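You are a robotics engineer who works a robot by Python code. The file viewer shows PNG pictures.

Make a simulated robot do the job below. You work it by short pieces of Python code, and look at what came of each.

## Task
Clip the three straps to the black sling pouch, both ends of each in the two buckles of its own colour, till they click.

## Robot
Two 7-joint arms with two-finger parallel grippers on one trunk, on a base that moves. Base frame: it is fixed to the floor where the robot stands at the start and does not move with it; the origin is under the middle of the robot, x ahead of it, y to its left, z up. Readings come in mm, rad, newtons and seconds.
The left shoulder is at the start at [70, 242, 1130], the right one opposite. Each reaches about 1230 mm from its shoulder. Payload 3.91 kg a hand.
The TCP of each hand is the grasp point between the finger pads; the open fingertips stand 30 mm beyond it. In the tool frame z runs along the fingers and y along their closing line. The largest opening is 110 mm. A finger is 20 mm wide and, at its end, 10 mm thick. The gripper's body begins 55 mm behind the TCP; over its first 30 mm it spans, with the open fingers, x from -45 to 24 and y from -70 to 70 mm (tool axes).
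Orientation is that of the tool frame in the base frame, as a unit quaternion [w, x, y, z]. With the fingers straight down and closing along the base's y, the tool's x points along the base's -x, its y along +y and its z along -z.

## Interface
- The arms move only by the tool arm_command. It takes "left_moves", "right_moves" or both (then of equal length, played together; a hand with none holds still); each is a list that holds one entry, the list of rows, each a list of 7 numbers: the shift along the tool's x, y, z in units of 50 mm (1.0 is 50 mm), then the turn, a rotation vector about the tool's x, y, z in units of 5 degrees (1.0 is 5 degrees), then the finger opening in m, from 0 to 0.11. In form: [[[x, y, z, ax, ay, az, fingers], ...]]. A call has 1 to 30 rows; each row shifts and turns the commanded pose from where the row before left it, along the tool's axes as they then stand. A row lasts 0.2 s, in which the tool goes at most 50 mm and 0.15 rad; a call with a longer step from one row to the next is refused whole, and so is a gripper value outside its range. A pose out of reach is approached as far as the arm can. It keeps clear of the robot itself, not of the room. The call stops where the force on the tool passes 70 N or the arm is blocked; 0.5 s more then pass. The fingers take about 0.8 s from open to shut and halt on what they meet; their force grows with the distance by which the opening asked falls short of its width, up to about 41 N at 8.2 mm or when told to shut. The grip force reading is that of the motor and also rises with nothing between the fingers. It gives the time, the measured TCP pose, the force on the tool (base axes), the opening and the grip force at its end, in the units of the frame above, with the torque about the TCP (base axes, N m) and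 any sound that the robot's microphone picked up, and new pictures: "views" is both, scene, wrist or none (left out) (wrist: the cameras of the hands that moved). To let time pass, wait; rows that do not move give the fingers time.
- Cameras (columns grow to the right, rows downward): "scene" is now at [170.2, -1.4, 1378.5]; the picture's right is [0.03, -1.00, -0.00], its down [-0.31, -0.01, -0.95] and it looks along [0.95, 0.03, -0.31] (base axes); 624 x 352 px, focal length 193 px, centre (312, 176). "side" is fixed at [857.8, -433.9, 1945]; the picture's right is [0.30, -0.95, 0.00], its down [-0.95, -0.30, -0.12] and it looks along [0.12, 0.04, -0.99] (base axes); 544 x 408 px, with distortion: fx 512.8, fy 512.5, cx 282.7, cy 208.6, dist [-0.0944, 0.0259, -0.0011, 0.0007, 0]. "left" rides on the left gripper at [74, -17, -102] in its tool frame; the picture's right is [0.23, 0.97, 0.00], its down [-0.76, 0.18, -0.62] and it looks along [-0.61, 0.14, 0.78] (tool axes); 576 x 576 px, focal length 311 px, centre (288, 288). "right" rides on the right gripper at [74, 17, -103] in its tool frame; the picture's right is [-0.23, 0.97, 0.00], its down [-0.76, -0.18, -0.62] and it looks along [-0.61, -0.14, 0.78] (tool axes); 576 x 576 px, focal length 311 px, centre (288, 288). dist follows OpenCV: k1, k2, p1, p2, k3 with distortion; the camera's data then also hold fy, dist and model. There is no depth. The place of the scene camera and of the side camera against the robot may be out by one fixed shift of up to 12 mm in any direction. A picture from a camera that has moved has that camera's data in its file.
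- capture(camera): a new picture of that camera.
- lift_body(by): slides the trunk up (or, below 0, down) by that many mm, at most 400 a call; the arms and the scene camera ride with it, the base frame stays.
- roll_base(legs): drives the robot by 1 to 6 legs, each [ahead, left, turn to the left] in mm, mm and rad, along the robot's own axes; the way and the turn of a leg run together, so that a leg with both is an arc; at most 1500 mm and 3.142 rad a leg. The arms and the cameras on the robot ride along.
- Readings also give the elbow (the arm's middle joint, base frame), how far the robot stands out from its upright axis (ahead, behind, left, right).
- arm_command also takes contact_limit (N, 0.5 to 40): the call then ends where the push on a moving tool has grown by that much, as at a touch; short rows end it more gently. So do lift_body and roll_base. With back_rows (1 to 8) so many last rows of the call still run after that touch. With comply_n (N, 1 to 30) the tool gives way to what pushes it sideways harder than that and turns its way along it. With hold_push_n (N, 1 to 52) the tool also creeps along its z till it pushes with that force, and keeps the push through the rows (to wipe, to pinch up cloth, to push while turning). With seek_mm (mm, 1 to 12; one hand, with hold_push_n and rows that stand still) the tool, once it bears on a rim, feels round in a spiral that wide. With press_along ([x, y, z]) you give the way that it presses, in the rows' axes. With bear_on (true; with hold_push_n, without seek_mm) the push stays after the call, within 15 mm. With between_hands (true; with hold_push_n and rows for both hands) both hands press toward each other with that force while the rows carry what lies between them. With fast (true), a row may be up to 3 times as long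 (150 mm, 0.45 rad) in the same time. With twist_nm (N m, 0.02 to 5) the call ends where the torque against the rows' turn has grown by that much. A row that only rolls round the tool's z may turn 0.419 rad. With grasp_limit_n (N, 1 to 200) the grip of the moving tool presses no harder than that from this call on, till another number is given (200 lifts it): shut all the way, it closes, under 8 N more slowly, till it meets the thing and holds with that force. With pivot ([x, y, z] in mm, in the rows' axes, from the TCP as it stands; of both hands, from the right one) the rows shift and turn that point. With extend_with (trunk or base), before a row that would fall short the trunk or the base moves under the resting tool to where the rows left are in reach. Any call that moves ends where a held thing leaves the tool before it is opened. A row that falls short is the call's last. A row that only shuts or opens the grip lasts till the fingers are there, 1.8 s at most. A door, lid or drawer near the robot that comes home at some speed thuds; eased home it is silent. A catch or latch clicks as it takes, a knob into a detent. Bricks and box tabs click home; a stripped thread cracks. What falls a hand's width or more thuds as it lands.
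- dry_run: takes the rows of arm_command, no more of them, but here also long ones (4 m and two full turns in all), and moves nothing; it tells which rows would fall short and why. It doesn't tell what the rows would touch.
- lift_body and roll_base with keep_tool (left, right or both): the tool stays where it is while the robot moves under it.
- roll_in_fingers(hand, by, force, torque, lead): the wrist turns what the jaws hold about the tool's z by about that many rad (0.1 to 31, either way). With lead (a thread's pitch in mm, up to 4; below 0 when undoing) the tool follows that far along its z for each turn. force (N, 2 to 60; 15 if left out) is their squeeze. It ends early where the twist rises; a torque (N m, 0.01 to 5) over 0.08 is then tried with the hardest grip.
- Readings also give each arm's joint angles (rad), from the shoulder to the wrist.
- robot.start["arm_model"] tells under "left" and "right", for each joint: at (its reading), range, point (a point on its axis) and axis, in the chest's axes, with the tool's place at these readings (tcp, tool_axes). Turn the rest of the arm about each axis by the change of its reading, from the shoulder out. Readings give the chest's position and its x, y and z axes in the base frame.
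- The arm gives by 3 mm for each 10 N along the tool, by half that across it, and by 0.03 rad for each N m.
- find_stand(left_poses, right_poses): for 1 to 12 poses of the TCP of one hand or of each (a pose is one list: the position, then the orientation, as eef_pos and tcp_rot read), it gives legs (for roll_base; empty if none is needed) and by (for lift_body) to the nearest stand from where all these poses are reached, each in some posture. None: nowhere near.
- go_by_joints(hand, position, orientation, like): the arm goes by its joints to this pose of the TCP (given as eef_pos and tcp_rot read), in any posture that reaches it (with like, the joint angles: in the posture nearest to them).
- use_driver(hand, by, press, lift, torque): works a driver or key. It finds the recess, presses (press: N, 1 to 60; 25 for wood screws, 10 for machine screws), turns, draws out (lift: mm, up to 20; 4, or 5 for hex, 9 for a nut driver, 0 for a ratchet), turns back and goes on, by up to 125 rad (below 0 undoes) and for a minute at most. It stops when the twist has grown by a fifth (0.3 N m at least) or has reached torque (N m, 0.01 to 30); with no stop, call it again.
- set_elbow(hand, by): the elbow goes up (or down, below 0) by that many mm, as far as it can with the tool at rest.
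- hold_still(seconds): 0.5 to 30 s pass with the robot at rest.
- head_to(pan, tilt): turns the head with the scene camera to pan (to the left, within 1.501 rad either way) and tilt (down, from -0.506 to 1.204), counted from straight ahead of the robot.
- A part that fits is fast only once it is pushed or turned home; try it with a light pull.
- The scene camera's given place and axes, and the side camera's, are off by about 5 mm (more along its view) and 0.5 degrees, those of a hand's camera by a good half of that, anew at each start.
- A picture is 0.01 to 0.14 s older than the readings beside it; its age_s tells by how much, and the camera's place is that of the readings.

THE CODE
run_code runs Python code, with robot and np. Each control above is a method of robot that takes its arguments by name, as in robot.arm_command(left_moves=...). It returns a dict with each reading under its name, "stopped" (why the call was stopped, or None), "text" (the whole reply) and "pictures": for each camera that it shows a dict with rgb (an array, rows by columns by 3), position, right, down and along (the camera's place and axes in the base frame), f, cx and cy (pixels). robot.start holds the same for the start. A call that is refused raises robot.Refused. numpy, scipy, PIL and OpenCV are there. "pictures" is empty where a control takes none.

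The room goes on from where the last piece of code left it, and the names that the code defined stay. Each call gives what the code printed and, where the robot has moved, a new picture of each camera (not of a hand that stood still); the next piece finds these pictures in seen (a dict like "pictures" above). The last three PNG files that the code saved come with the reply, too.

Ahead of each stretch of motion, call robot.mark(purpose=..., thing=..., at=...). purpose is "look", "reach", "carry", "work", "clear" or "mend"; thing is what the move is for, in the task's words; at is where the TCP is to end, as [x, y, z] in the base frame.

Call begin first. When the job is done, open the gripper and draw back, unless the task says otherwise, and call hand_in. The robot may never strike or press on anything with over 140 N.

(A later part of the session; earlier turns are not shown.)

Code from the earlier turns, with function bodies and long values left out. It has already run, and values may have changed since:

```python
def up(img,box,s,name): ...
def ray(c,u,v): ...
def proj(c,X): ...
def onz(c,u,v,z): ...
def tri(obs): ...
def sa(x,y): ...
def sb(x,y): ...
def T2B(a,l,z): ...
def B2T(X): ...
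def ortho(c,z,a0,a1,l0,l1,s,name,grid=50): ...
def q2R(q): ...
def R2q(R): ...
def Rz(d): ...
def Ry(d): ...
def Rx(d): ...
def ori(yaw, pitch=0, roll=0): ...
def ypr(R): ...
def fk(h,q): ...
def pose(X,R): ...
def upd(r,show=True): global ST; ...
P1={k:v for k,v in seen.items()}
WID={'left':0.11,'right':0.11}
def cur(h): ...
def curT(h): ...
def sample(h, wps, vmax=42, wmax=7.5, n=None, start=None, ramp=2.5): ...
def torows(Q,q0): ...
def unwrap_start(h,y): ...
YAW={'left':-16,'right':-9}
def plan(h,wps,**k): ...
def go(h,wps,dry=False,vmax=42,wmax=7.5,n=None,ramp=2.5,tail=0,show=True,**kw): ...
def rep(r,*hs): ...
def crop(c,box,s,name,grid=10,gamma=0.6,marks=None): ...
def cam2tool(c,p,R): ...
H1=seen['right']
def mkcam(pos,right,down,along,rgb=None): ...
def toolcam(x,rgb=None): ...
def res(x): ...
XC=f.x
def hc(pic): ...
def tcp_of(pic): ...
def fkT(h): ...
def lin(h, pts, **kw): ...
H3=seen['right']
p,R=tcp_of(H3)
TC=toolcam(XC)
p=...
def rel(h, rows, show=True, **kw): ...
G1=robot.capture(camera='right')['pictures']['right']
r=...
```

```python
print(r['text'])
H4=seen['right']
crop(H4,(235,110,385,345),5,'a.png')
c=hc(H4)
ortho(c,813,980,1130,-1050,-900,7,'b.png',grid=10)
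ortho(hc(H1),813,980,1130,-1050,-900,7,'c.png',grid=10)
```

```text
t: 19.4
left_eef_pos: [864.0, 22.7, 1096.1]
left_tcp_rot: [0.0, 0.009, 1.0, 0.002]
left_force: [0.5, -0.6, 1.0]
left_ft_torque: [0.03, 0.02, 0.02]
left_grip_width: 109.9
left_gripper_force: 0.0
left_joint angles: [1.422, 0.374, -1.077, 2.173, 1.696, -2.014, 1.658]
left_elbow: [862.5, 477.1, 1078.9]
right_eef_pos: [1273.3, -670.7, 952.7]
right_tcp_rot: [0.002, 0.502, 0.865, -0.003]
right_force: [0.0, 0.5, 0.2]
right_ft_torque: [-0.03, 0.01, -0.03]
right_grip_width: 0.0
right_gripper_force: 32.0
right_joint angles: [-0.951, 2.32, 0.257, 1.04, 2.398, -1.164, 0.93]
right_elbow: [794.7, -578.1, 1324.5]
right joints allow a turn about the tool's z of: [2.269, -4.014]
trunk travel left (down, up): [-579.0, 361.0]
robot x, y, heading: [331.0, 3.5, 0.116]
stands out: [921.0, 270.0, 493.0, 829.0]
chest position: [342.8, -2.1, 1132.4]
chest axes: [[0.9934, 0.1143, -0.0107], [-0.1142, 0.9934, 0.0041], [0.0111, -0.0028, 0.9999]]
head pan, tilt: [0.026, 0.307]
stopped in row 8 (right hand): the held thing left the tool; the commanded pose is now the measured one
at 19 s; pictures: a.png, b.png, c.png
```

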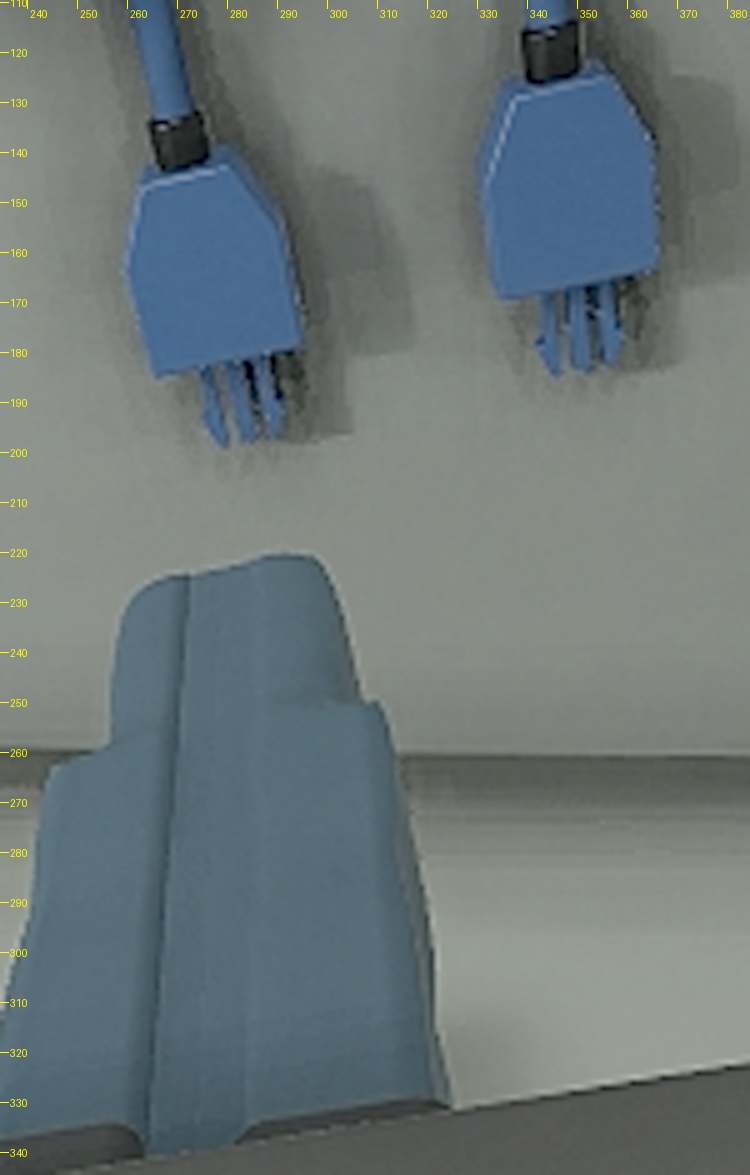

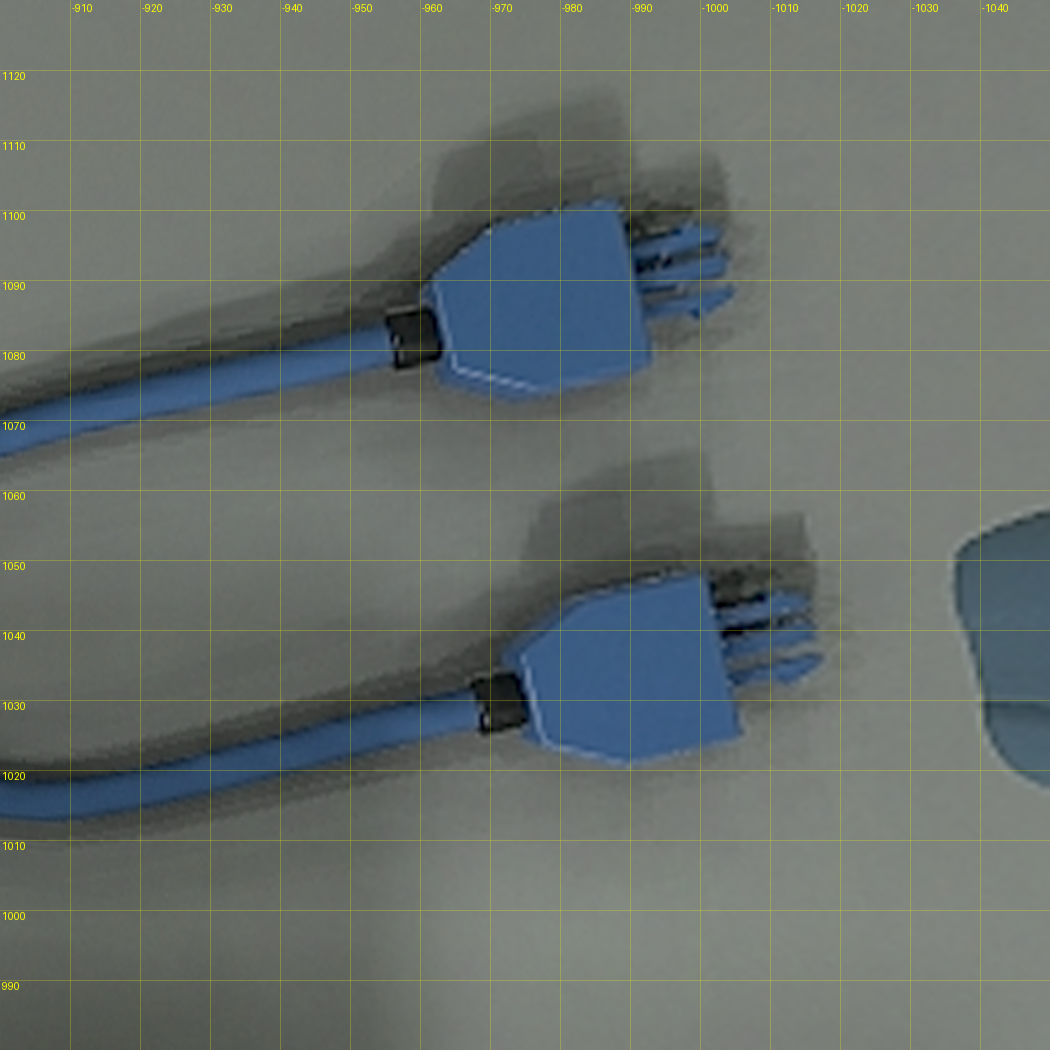

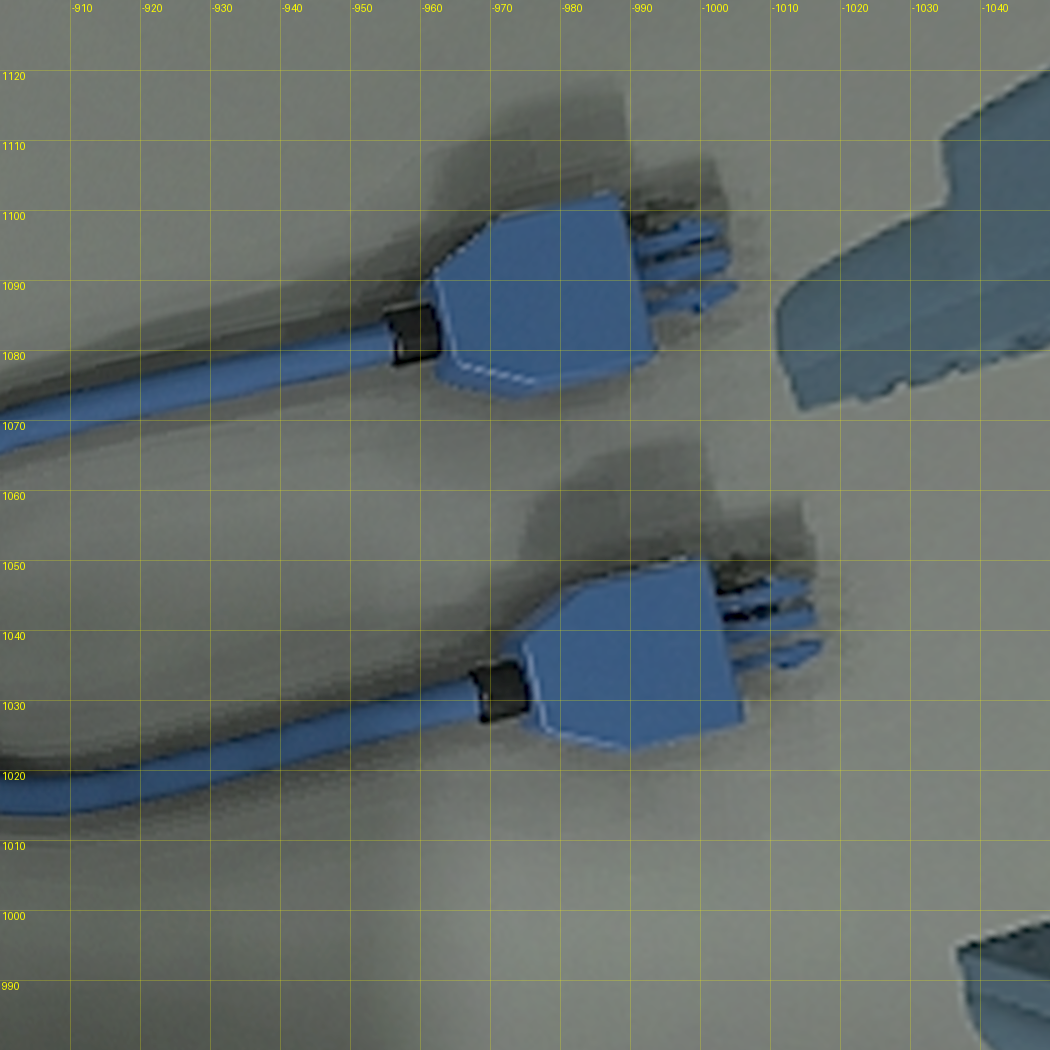

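```python
robot.mark(purpose='mend',thing='blue strap, first end',at=list(T2B(1034,-991.3,830.5)))
r=go('right',[[1037,-991.6,890,-76.5,0,0,0.042],[1034.2,-991.3,842,-76.5,0,0,0.042]],vmax=32)
r=lin('right',[[1034.2,-991.3,z,-76.5,0,0,0.042] for z in [838,835,833,831.5,830,828.5,827,825.5,824]],contact_limit=3)
H5=robot.capture(camera='right')['pictures']['right']
crop(H5,(205,160,445,305),6,'a.png')
```

```text
stopped: None t 21.2
  right T [1033.16 -990.43  843.2   -76.73   -0.      0.  ] F [ 0.89  0.58 -0.8 ] tq [ 0.04 -0.    0.  ] w 42.1 gf 0.1 
    elbow [ 625.7  -785.75 1269.4 ] q [-1.1, 2.299, 0.293, 1.042, 2.405, -1.037, 0.932]
  extra {"right joints allow a turn about the tool's z of": [2.269, -3.84]}
stopped: stopped in row 8 (right hand): the force on the tool changed by as much as was asked; the commanded pose now lies on the row's line, as far along as the tool got t 23.3
  right T [1032.89 -992.12  829.1   -76.73   -0.      0.  ] F [ 1.22 -3.05  2.4 ] tq [-0.01  0.03  0.02] w 42.1 gf 0.0 
    elbow [ 626.05 -785.23 1260.4 ] q [-1.124, 2.299, 0.302, 1.035, 2.405, -1.025, 0.93]
  extra {"right joints allow a turn about the tool's z of": [2.269, -3.84], 'stopped in row 8 (right hand)': "the force on the tool changed by as much as was asked; the commanded pose now lies on the row's line, as far along as the tool got"}
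at 23 s; pictures: scene, right, side, a.png
```

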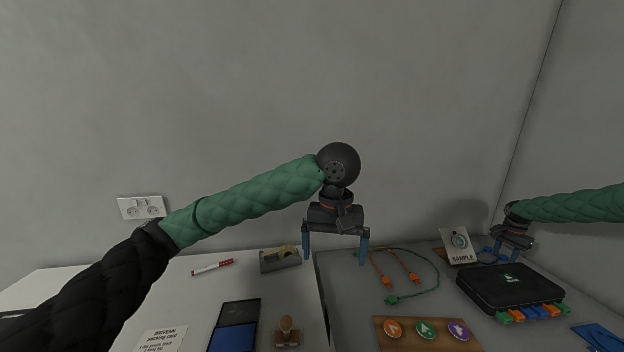

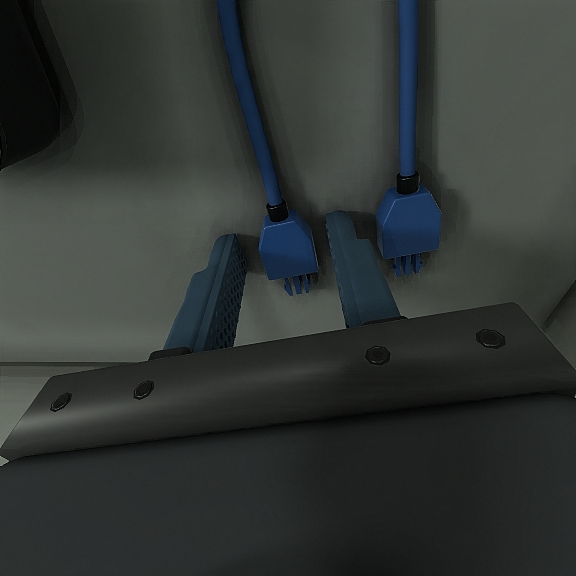

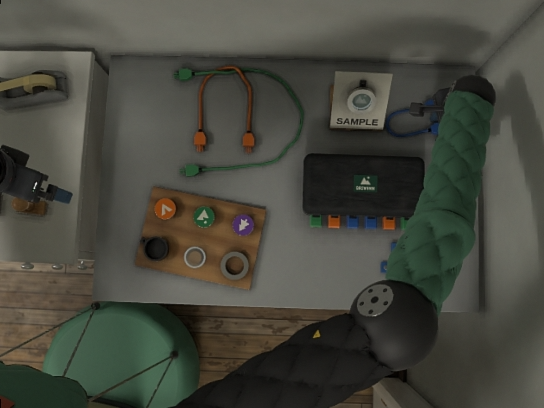

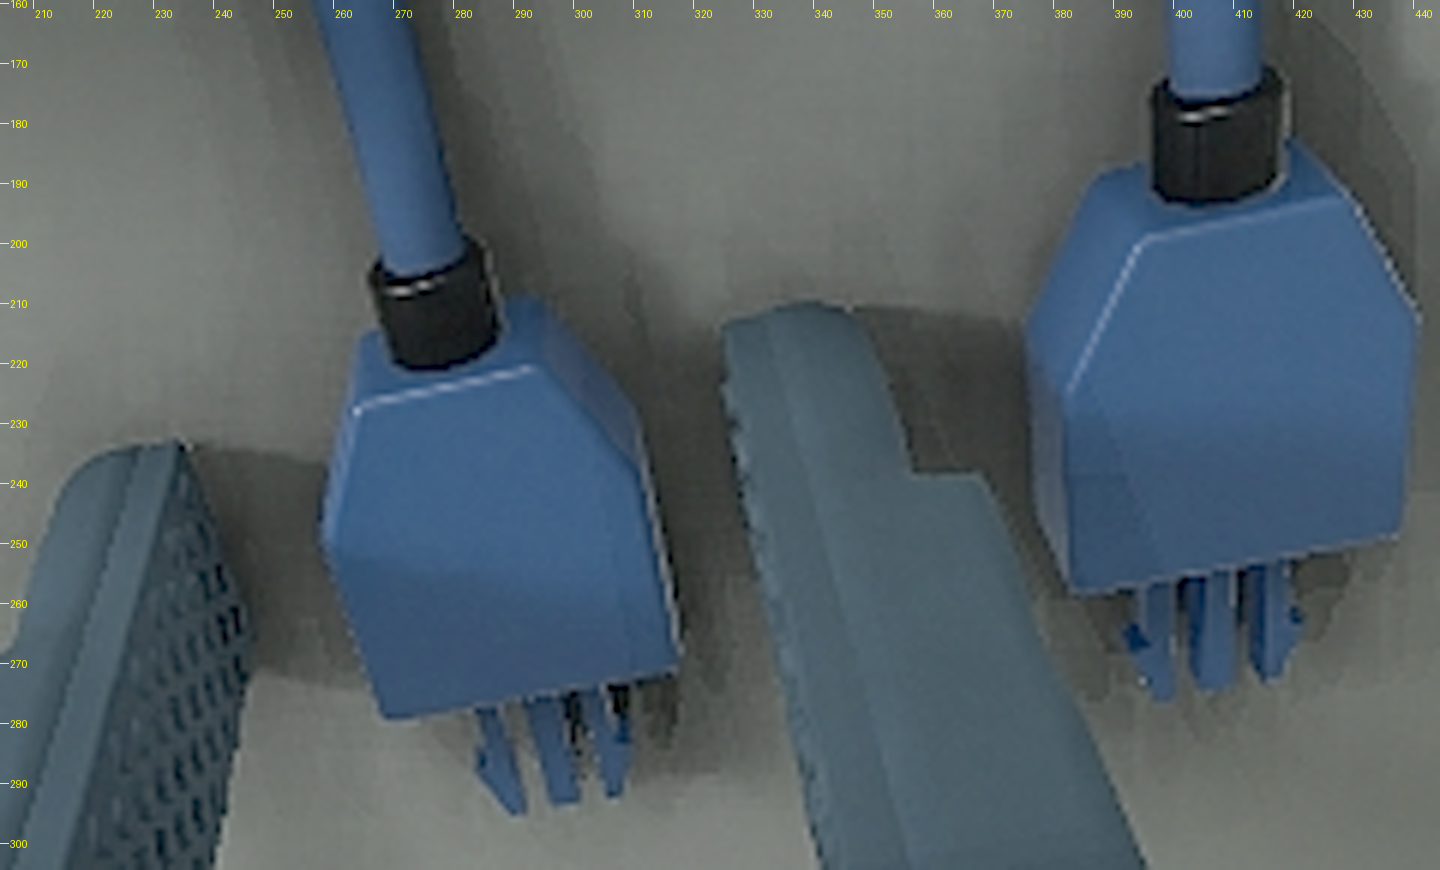

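```python
r=rel('right',[[0.5,2,-0.8,0,0,0,0.034],[0,0,0,0,0,0,0.0],[0,0,0,0,0,0,0.0]],grasp_limit_n=25)
G2=robot.capture(camera='right')['pictures']['right']
r=rel('right',[[0,0,-1,0,0,0,0.0],[0,0,-2,0,0,0,0.0],[0,0,-3,0,0,0,0.0],[0,0,-3,0,0,0,0.0],[0,0,-3,0,0,0,0.0]])
G3=robot.capture(camera='right')['pictures']['right']
crop(G2,(205,160,445,305),6,'a.png');crop(G3,(205,160,445,305),6,'b.png')
```

```text
stopped: None t 24.6
  right T [1033.19 -991.06  830.4   -76.31   -0.06    0.1 ] F [0.15 0.17 1.2 ] tq [0.02 0.04 0.03] w 23.9 gf 22.1 
    elbow [ 628.62 -784.6  1266.3 ] q [-1.122, 2.304, 0.29, 1.031, 2.424, -1.021, 0.915]
  extra {"right joints allow a turn about the tool's z of": [2.269, -3.84]}
stopped: None t 26.2
  right T [1035.77 -990.75  844.1   -76.31   -0.06    0.1 ] F [-0.34 -0.11 -0.1 ] tq [-0.03  0.02 -0.01] w 23.9 gf 22.4 
    elbow [ 626.6  -785.49 1269.3 ] q [-1.105, 2.304, 0.29, 1.035, 2.419, -1.035, 0.918]
  extra {"right joints allow a turn about the tool's z of": [2.269, -3.84]}
at 26 s; pictures: scene, right, side, a.png, b.png
```

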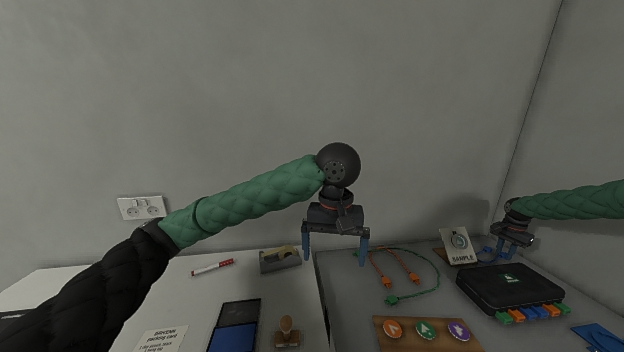

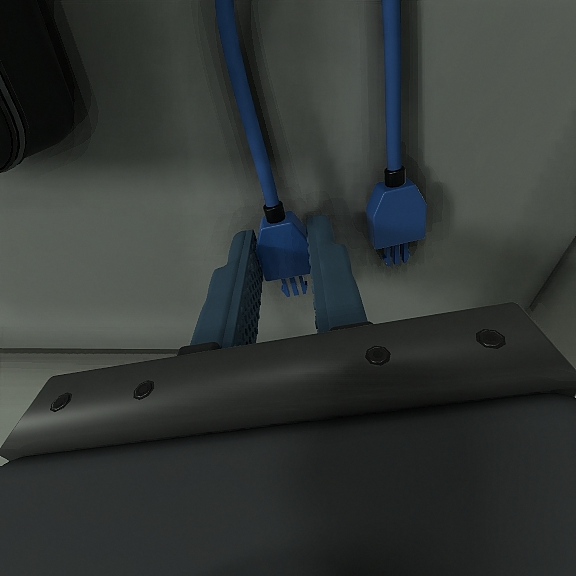

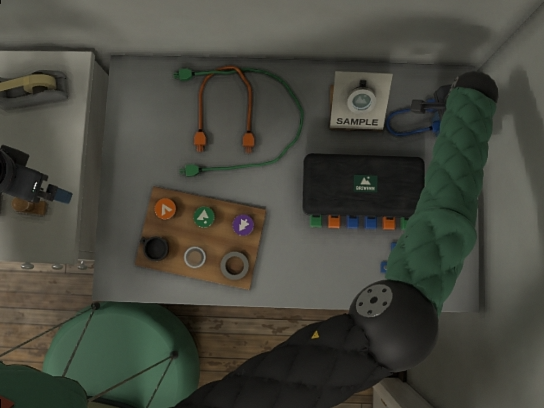

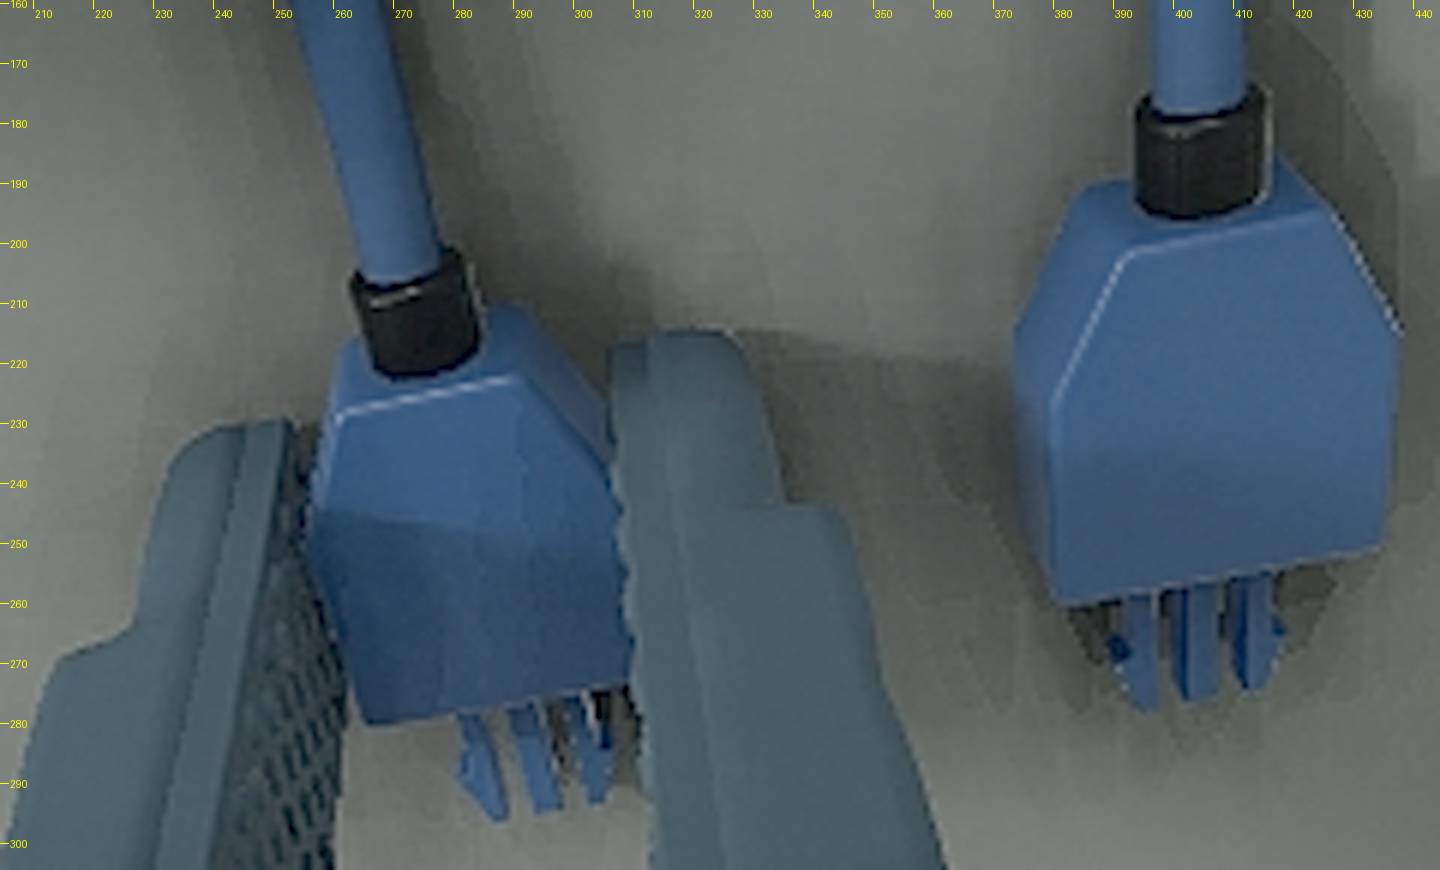

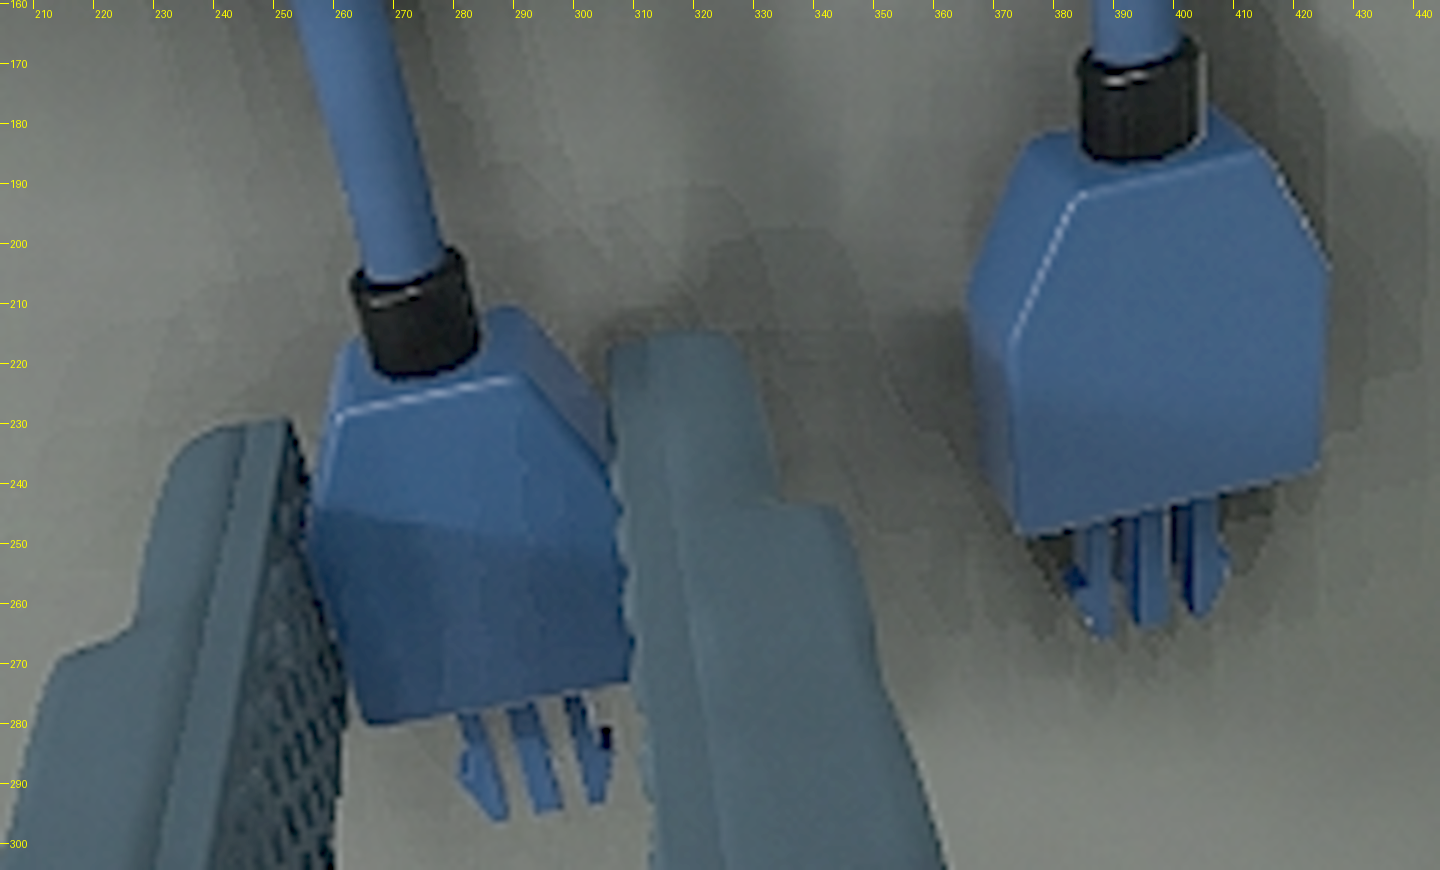

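```python
robot.mark(purpose='carry',thing='blue strap, first end',at=list(T2B(780,-835,845)))
r=go('right',[[1038,-985,915,-76.3,0,0,0.0]],vmax=12)
G4=robot.capture(camera='right')['pictures']['right']
crop(G4,(205,160,445,305),6,'a.png')
c=robot.capture(camera='scene')['pictures']['scene'];crop(c,(430,190,590,320),8,'b.png')
```

```text
stopped: None t 28.4
  right T [1036.81 -985.23  912.3   -76.31   -0.06    0.1 ] F [0.47 0.18 0.5 ] tq [-0.02  0.02  0.  ] w 23.9 gf 22.0 
    elbow [ 611.46 -779.85 1310.2 ] q [-0.993, 2.309, 0.258, 1.068, 2.405, -1.103, 0.939]
  extra {"right joints allow a turn about the tool's z of": [2.269, -4.014]}
at 28 s; pictures: scene, right, side, a.png, b.png
```

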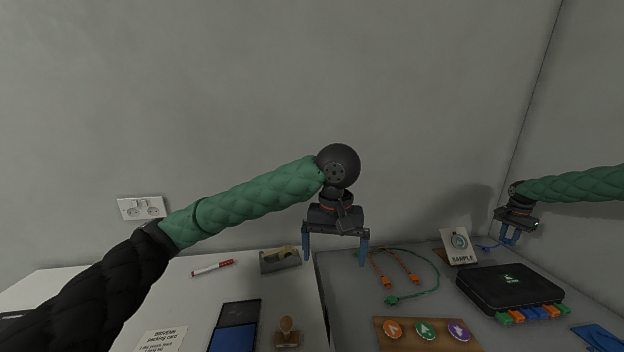

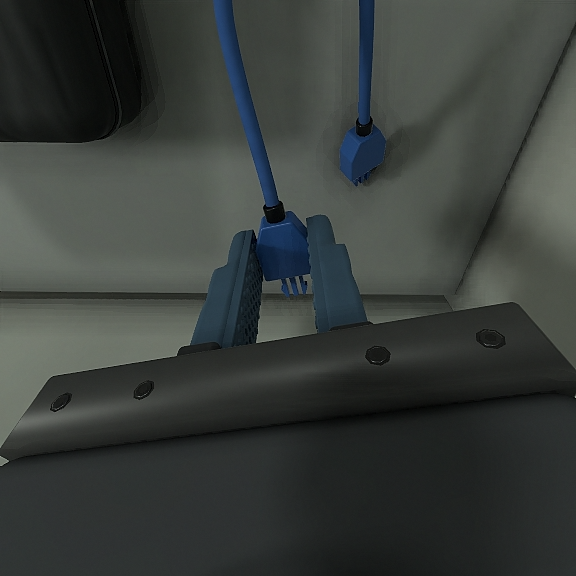

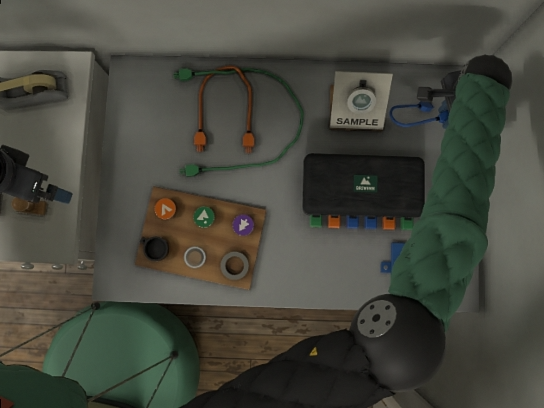

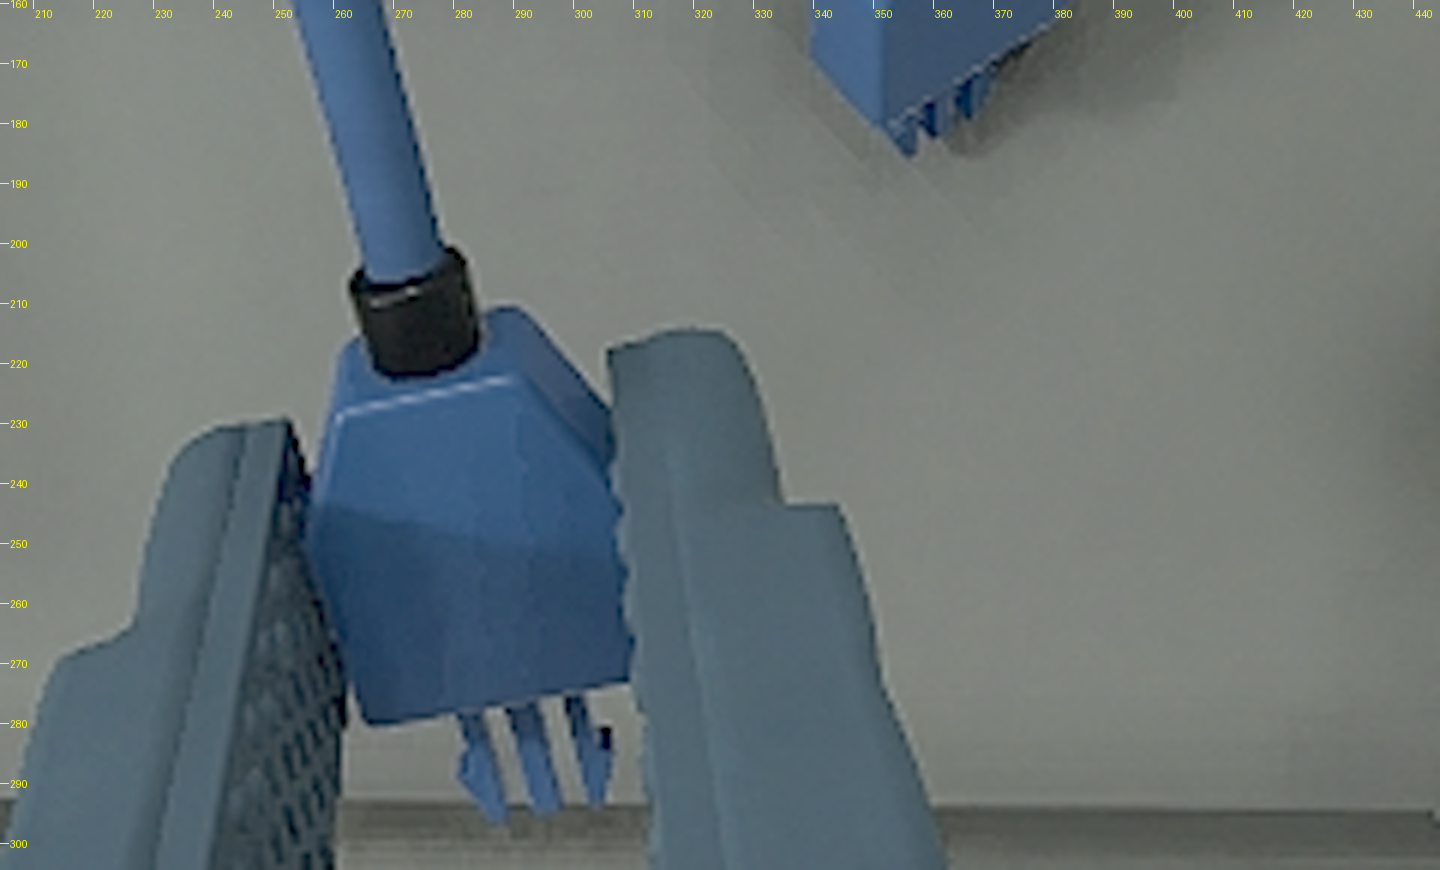

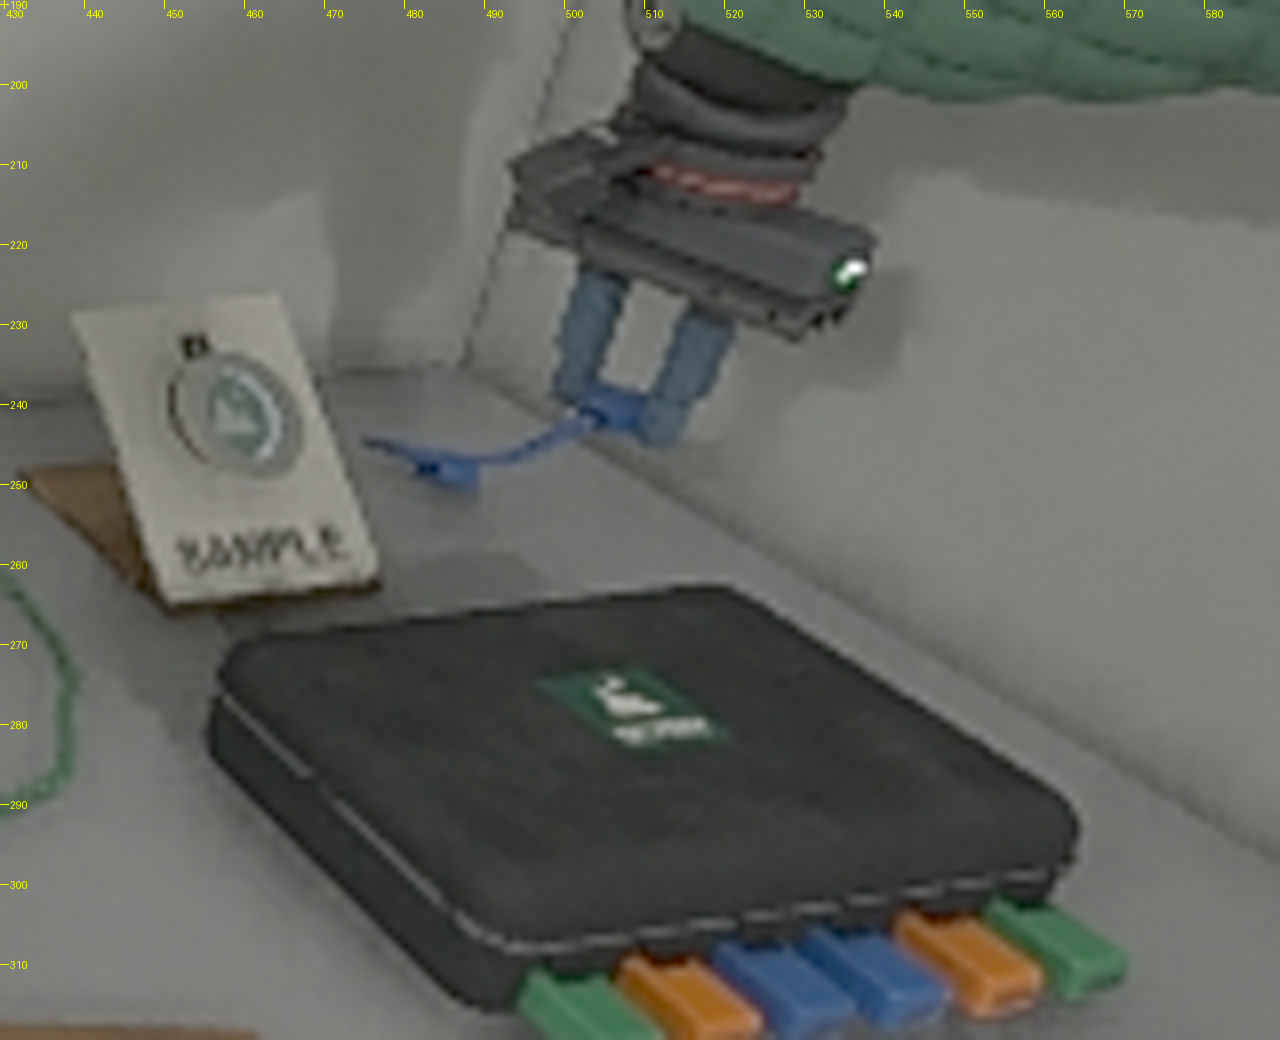

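```python
r=go('right',[[1020,-985,1060,-76.3,0,0,0.0]],vmax=16)
G5=robot.capture(camera='right')['pictures']['right']
crop(G5,(205,160,445,305),4,'a.png')
c=robot.capture(camera='scene')['pictures']['scene'];crop(c,(430,160,590,290),8,'b.png')
```

```text
stopped: None t 31.2
  right T [1020.3  -984.82 1060.7   -76.31    0.16   -0.04] F [ 0.01 -0.32 -0.4 ] tq [-0.02 -0.03 -0.01] w 23.9 gf 22.5 
    elbow [ 560.   -776.62 1367.4 ] q [-0.782, 2.293, 0.264, 1.093, 2.327, -1.293, 0.97]
  extra {"right joints allow a turn about the tool's z of": [2.269, -4.014]}
at 31 s; pictures: scene, right, side, a.png, b.png
```

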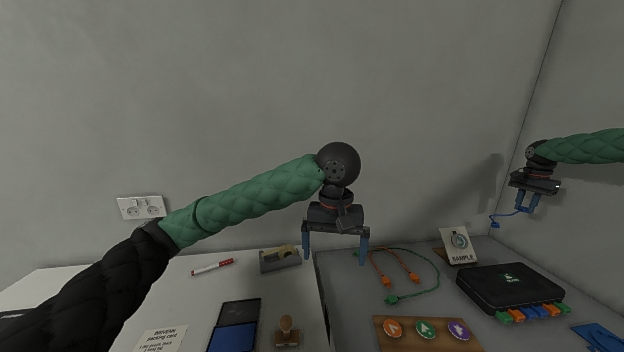

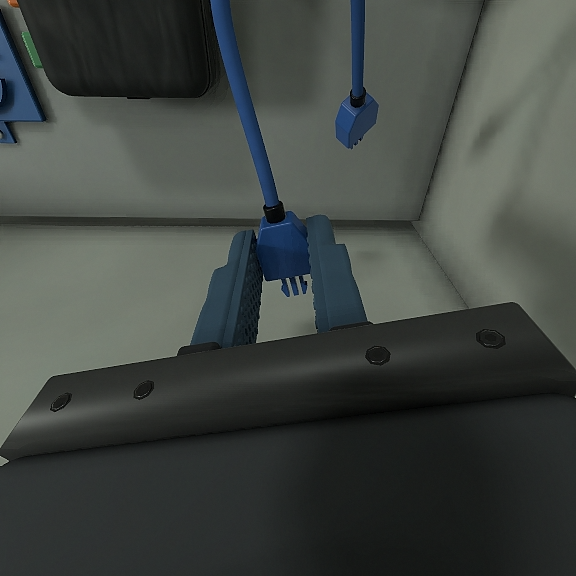

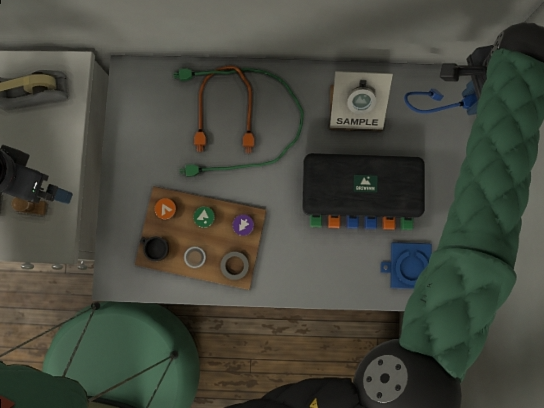

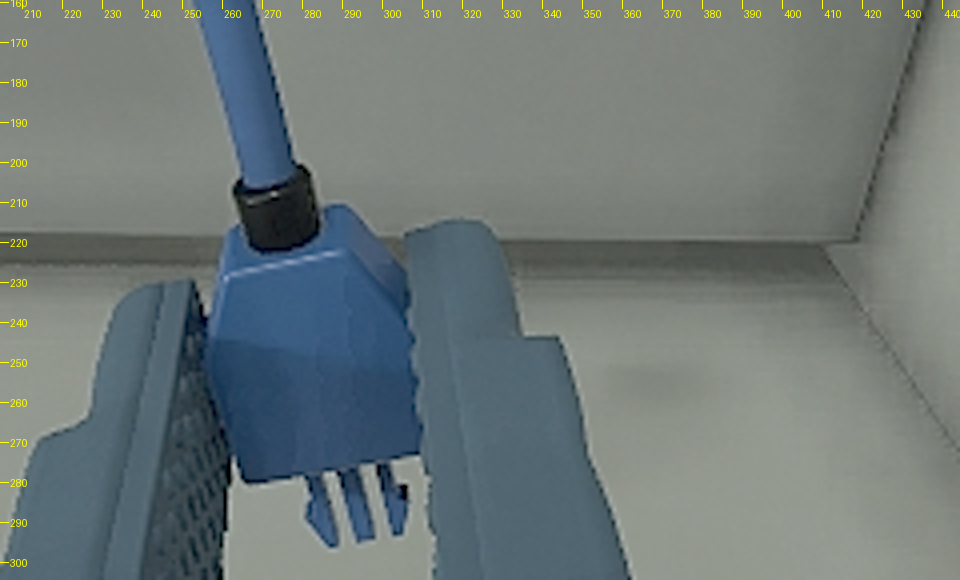

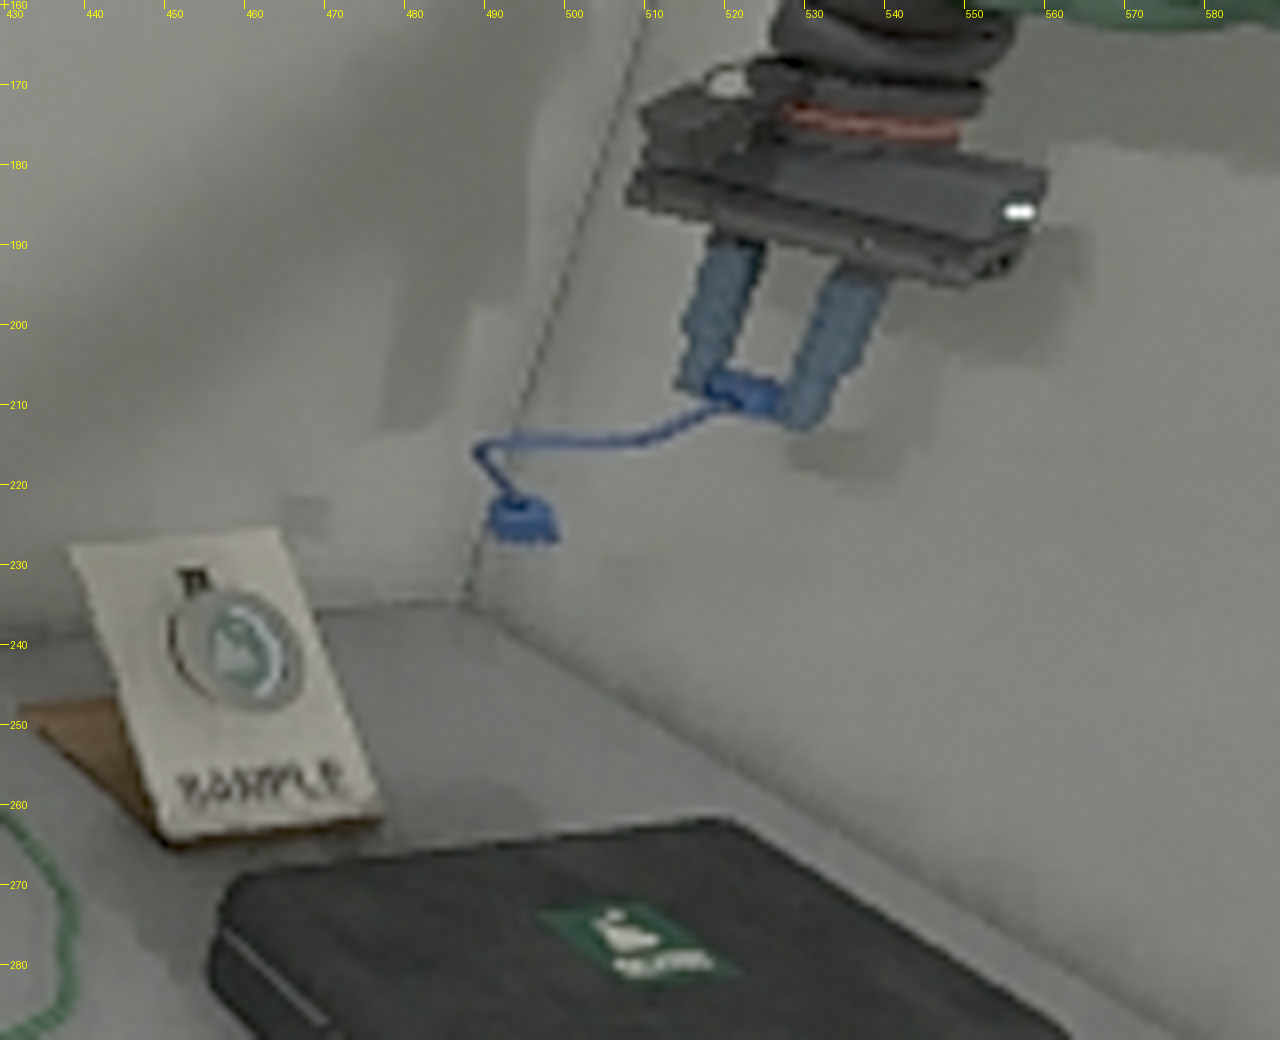

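```python
wp=[[880,-900,1045,-42,0,0],[765,-840,1005,-6,0,0],[735,-833,935,0,0,0]]
go('right',wp,dry=True,vmax=26,wmax=6)
r=go('right',wp,vmax=26,wmax=6,tail=1)
```

```text
18 every row is in reach
stopped: None t 35.9
  right T [ 734.93 -831.63  935.5    -0.51   -0.08    0.24] F [ 0.54 -0.67 -1.1 ] tq [-0.01 -0.01 -0.03] w 23.9 gf 22.6 
    elbow [ 263.86 -842.16 1314.6 ] q [0.202, 1.934, -0.497, 2.018, 1.787, -1.169, 0.122]
  extra {"right joints allow a turn about the tool's z of": [3.491, -3.142]}
at 36 s; pictures: scene, right, side
```

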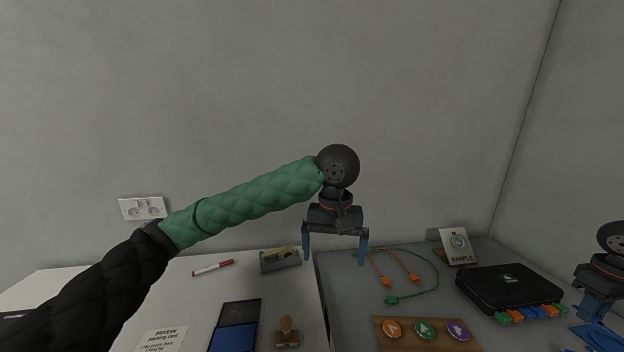

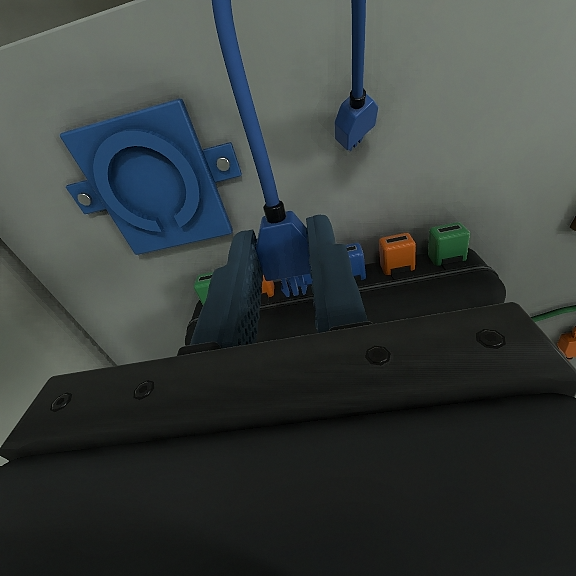

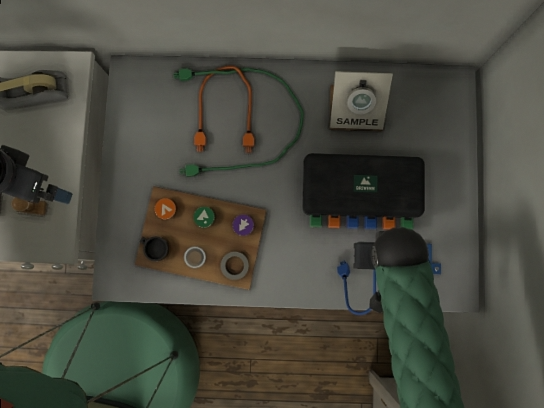

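```python
B1=seen['right']
crop(B1,(335,210,485,295),10,'a.png')
crop(B1,(180,240,330,325),10,'b.png')
crop(P1['right'],(160,155,250,225),14,'c.png',grid=5)
```

```text
at 36 s; pictures: a.png, b.png, c.png
```

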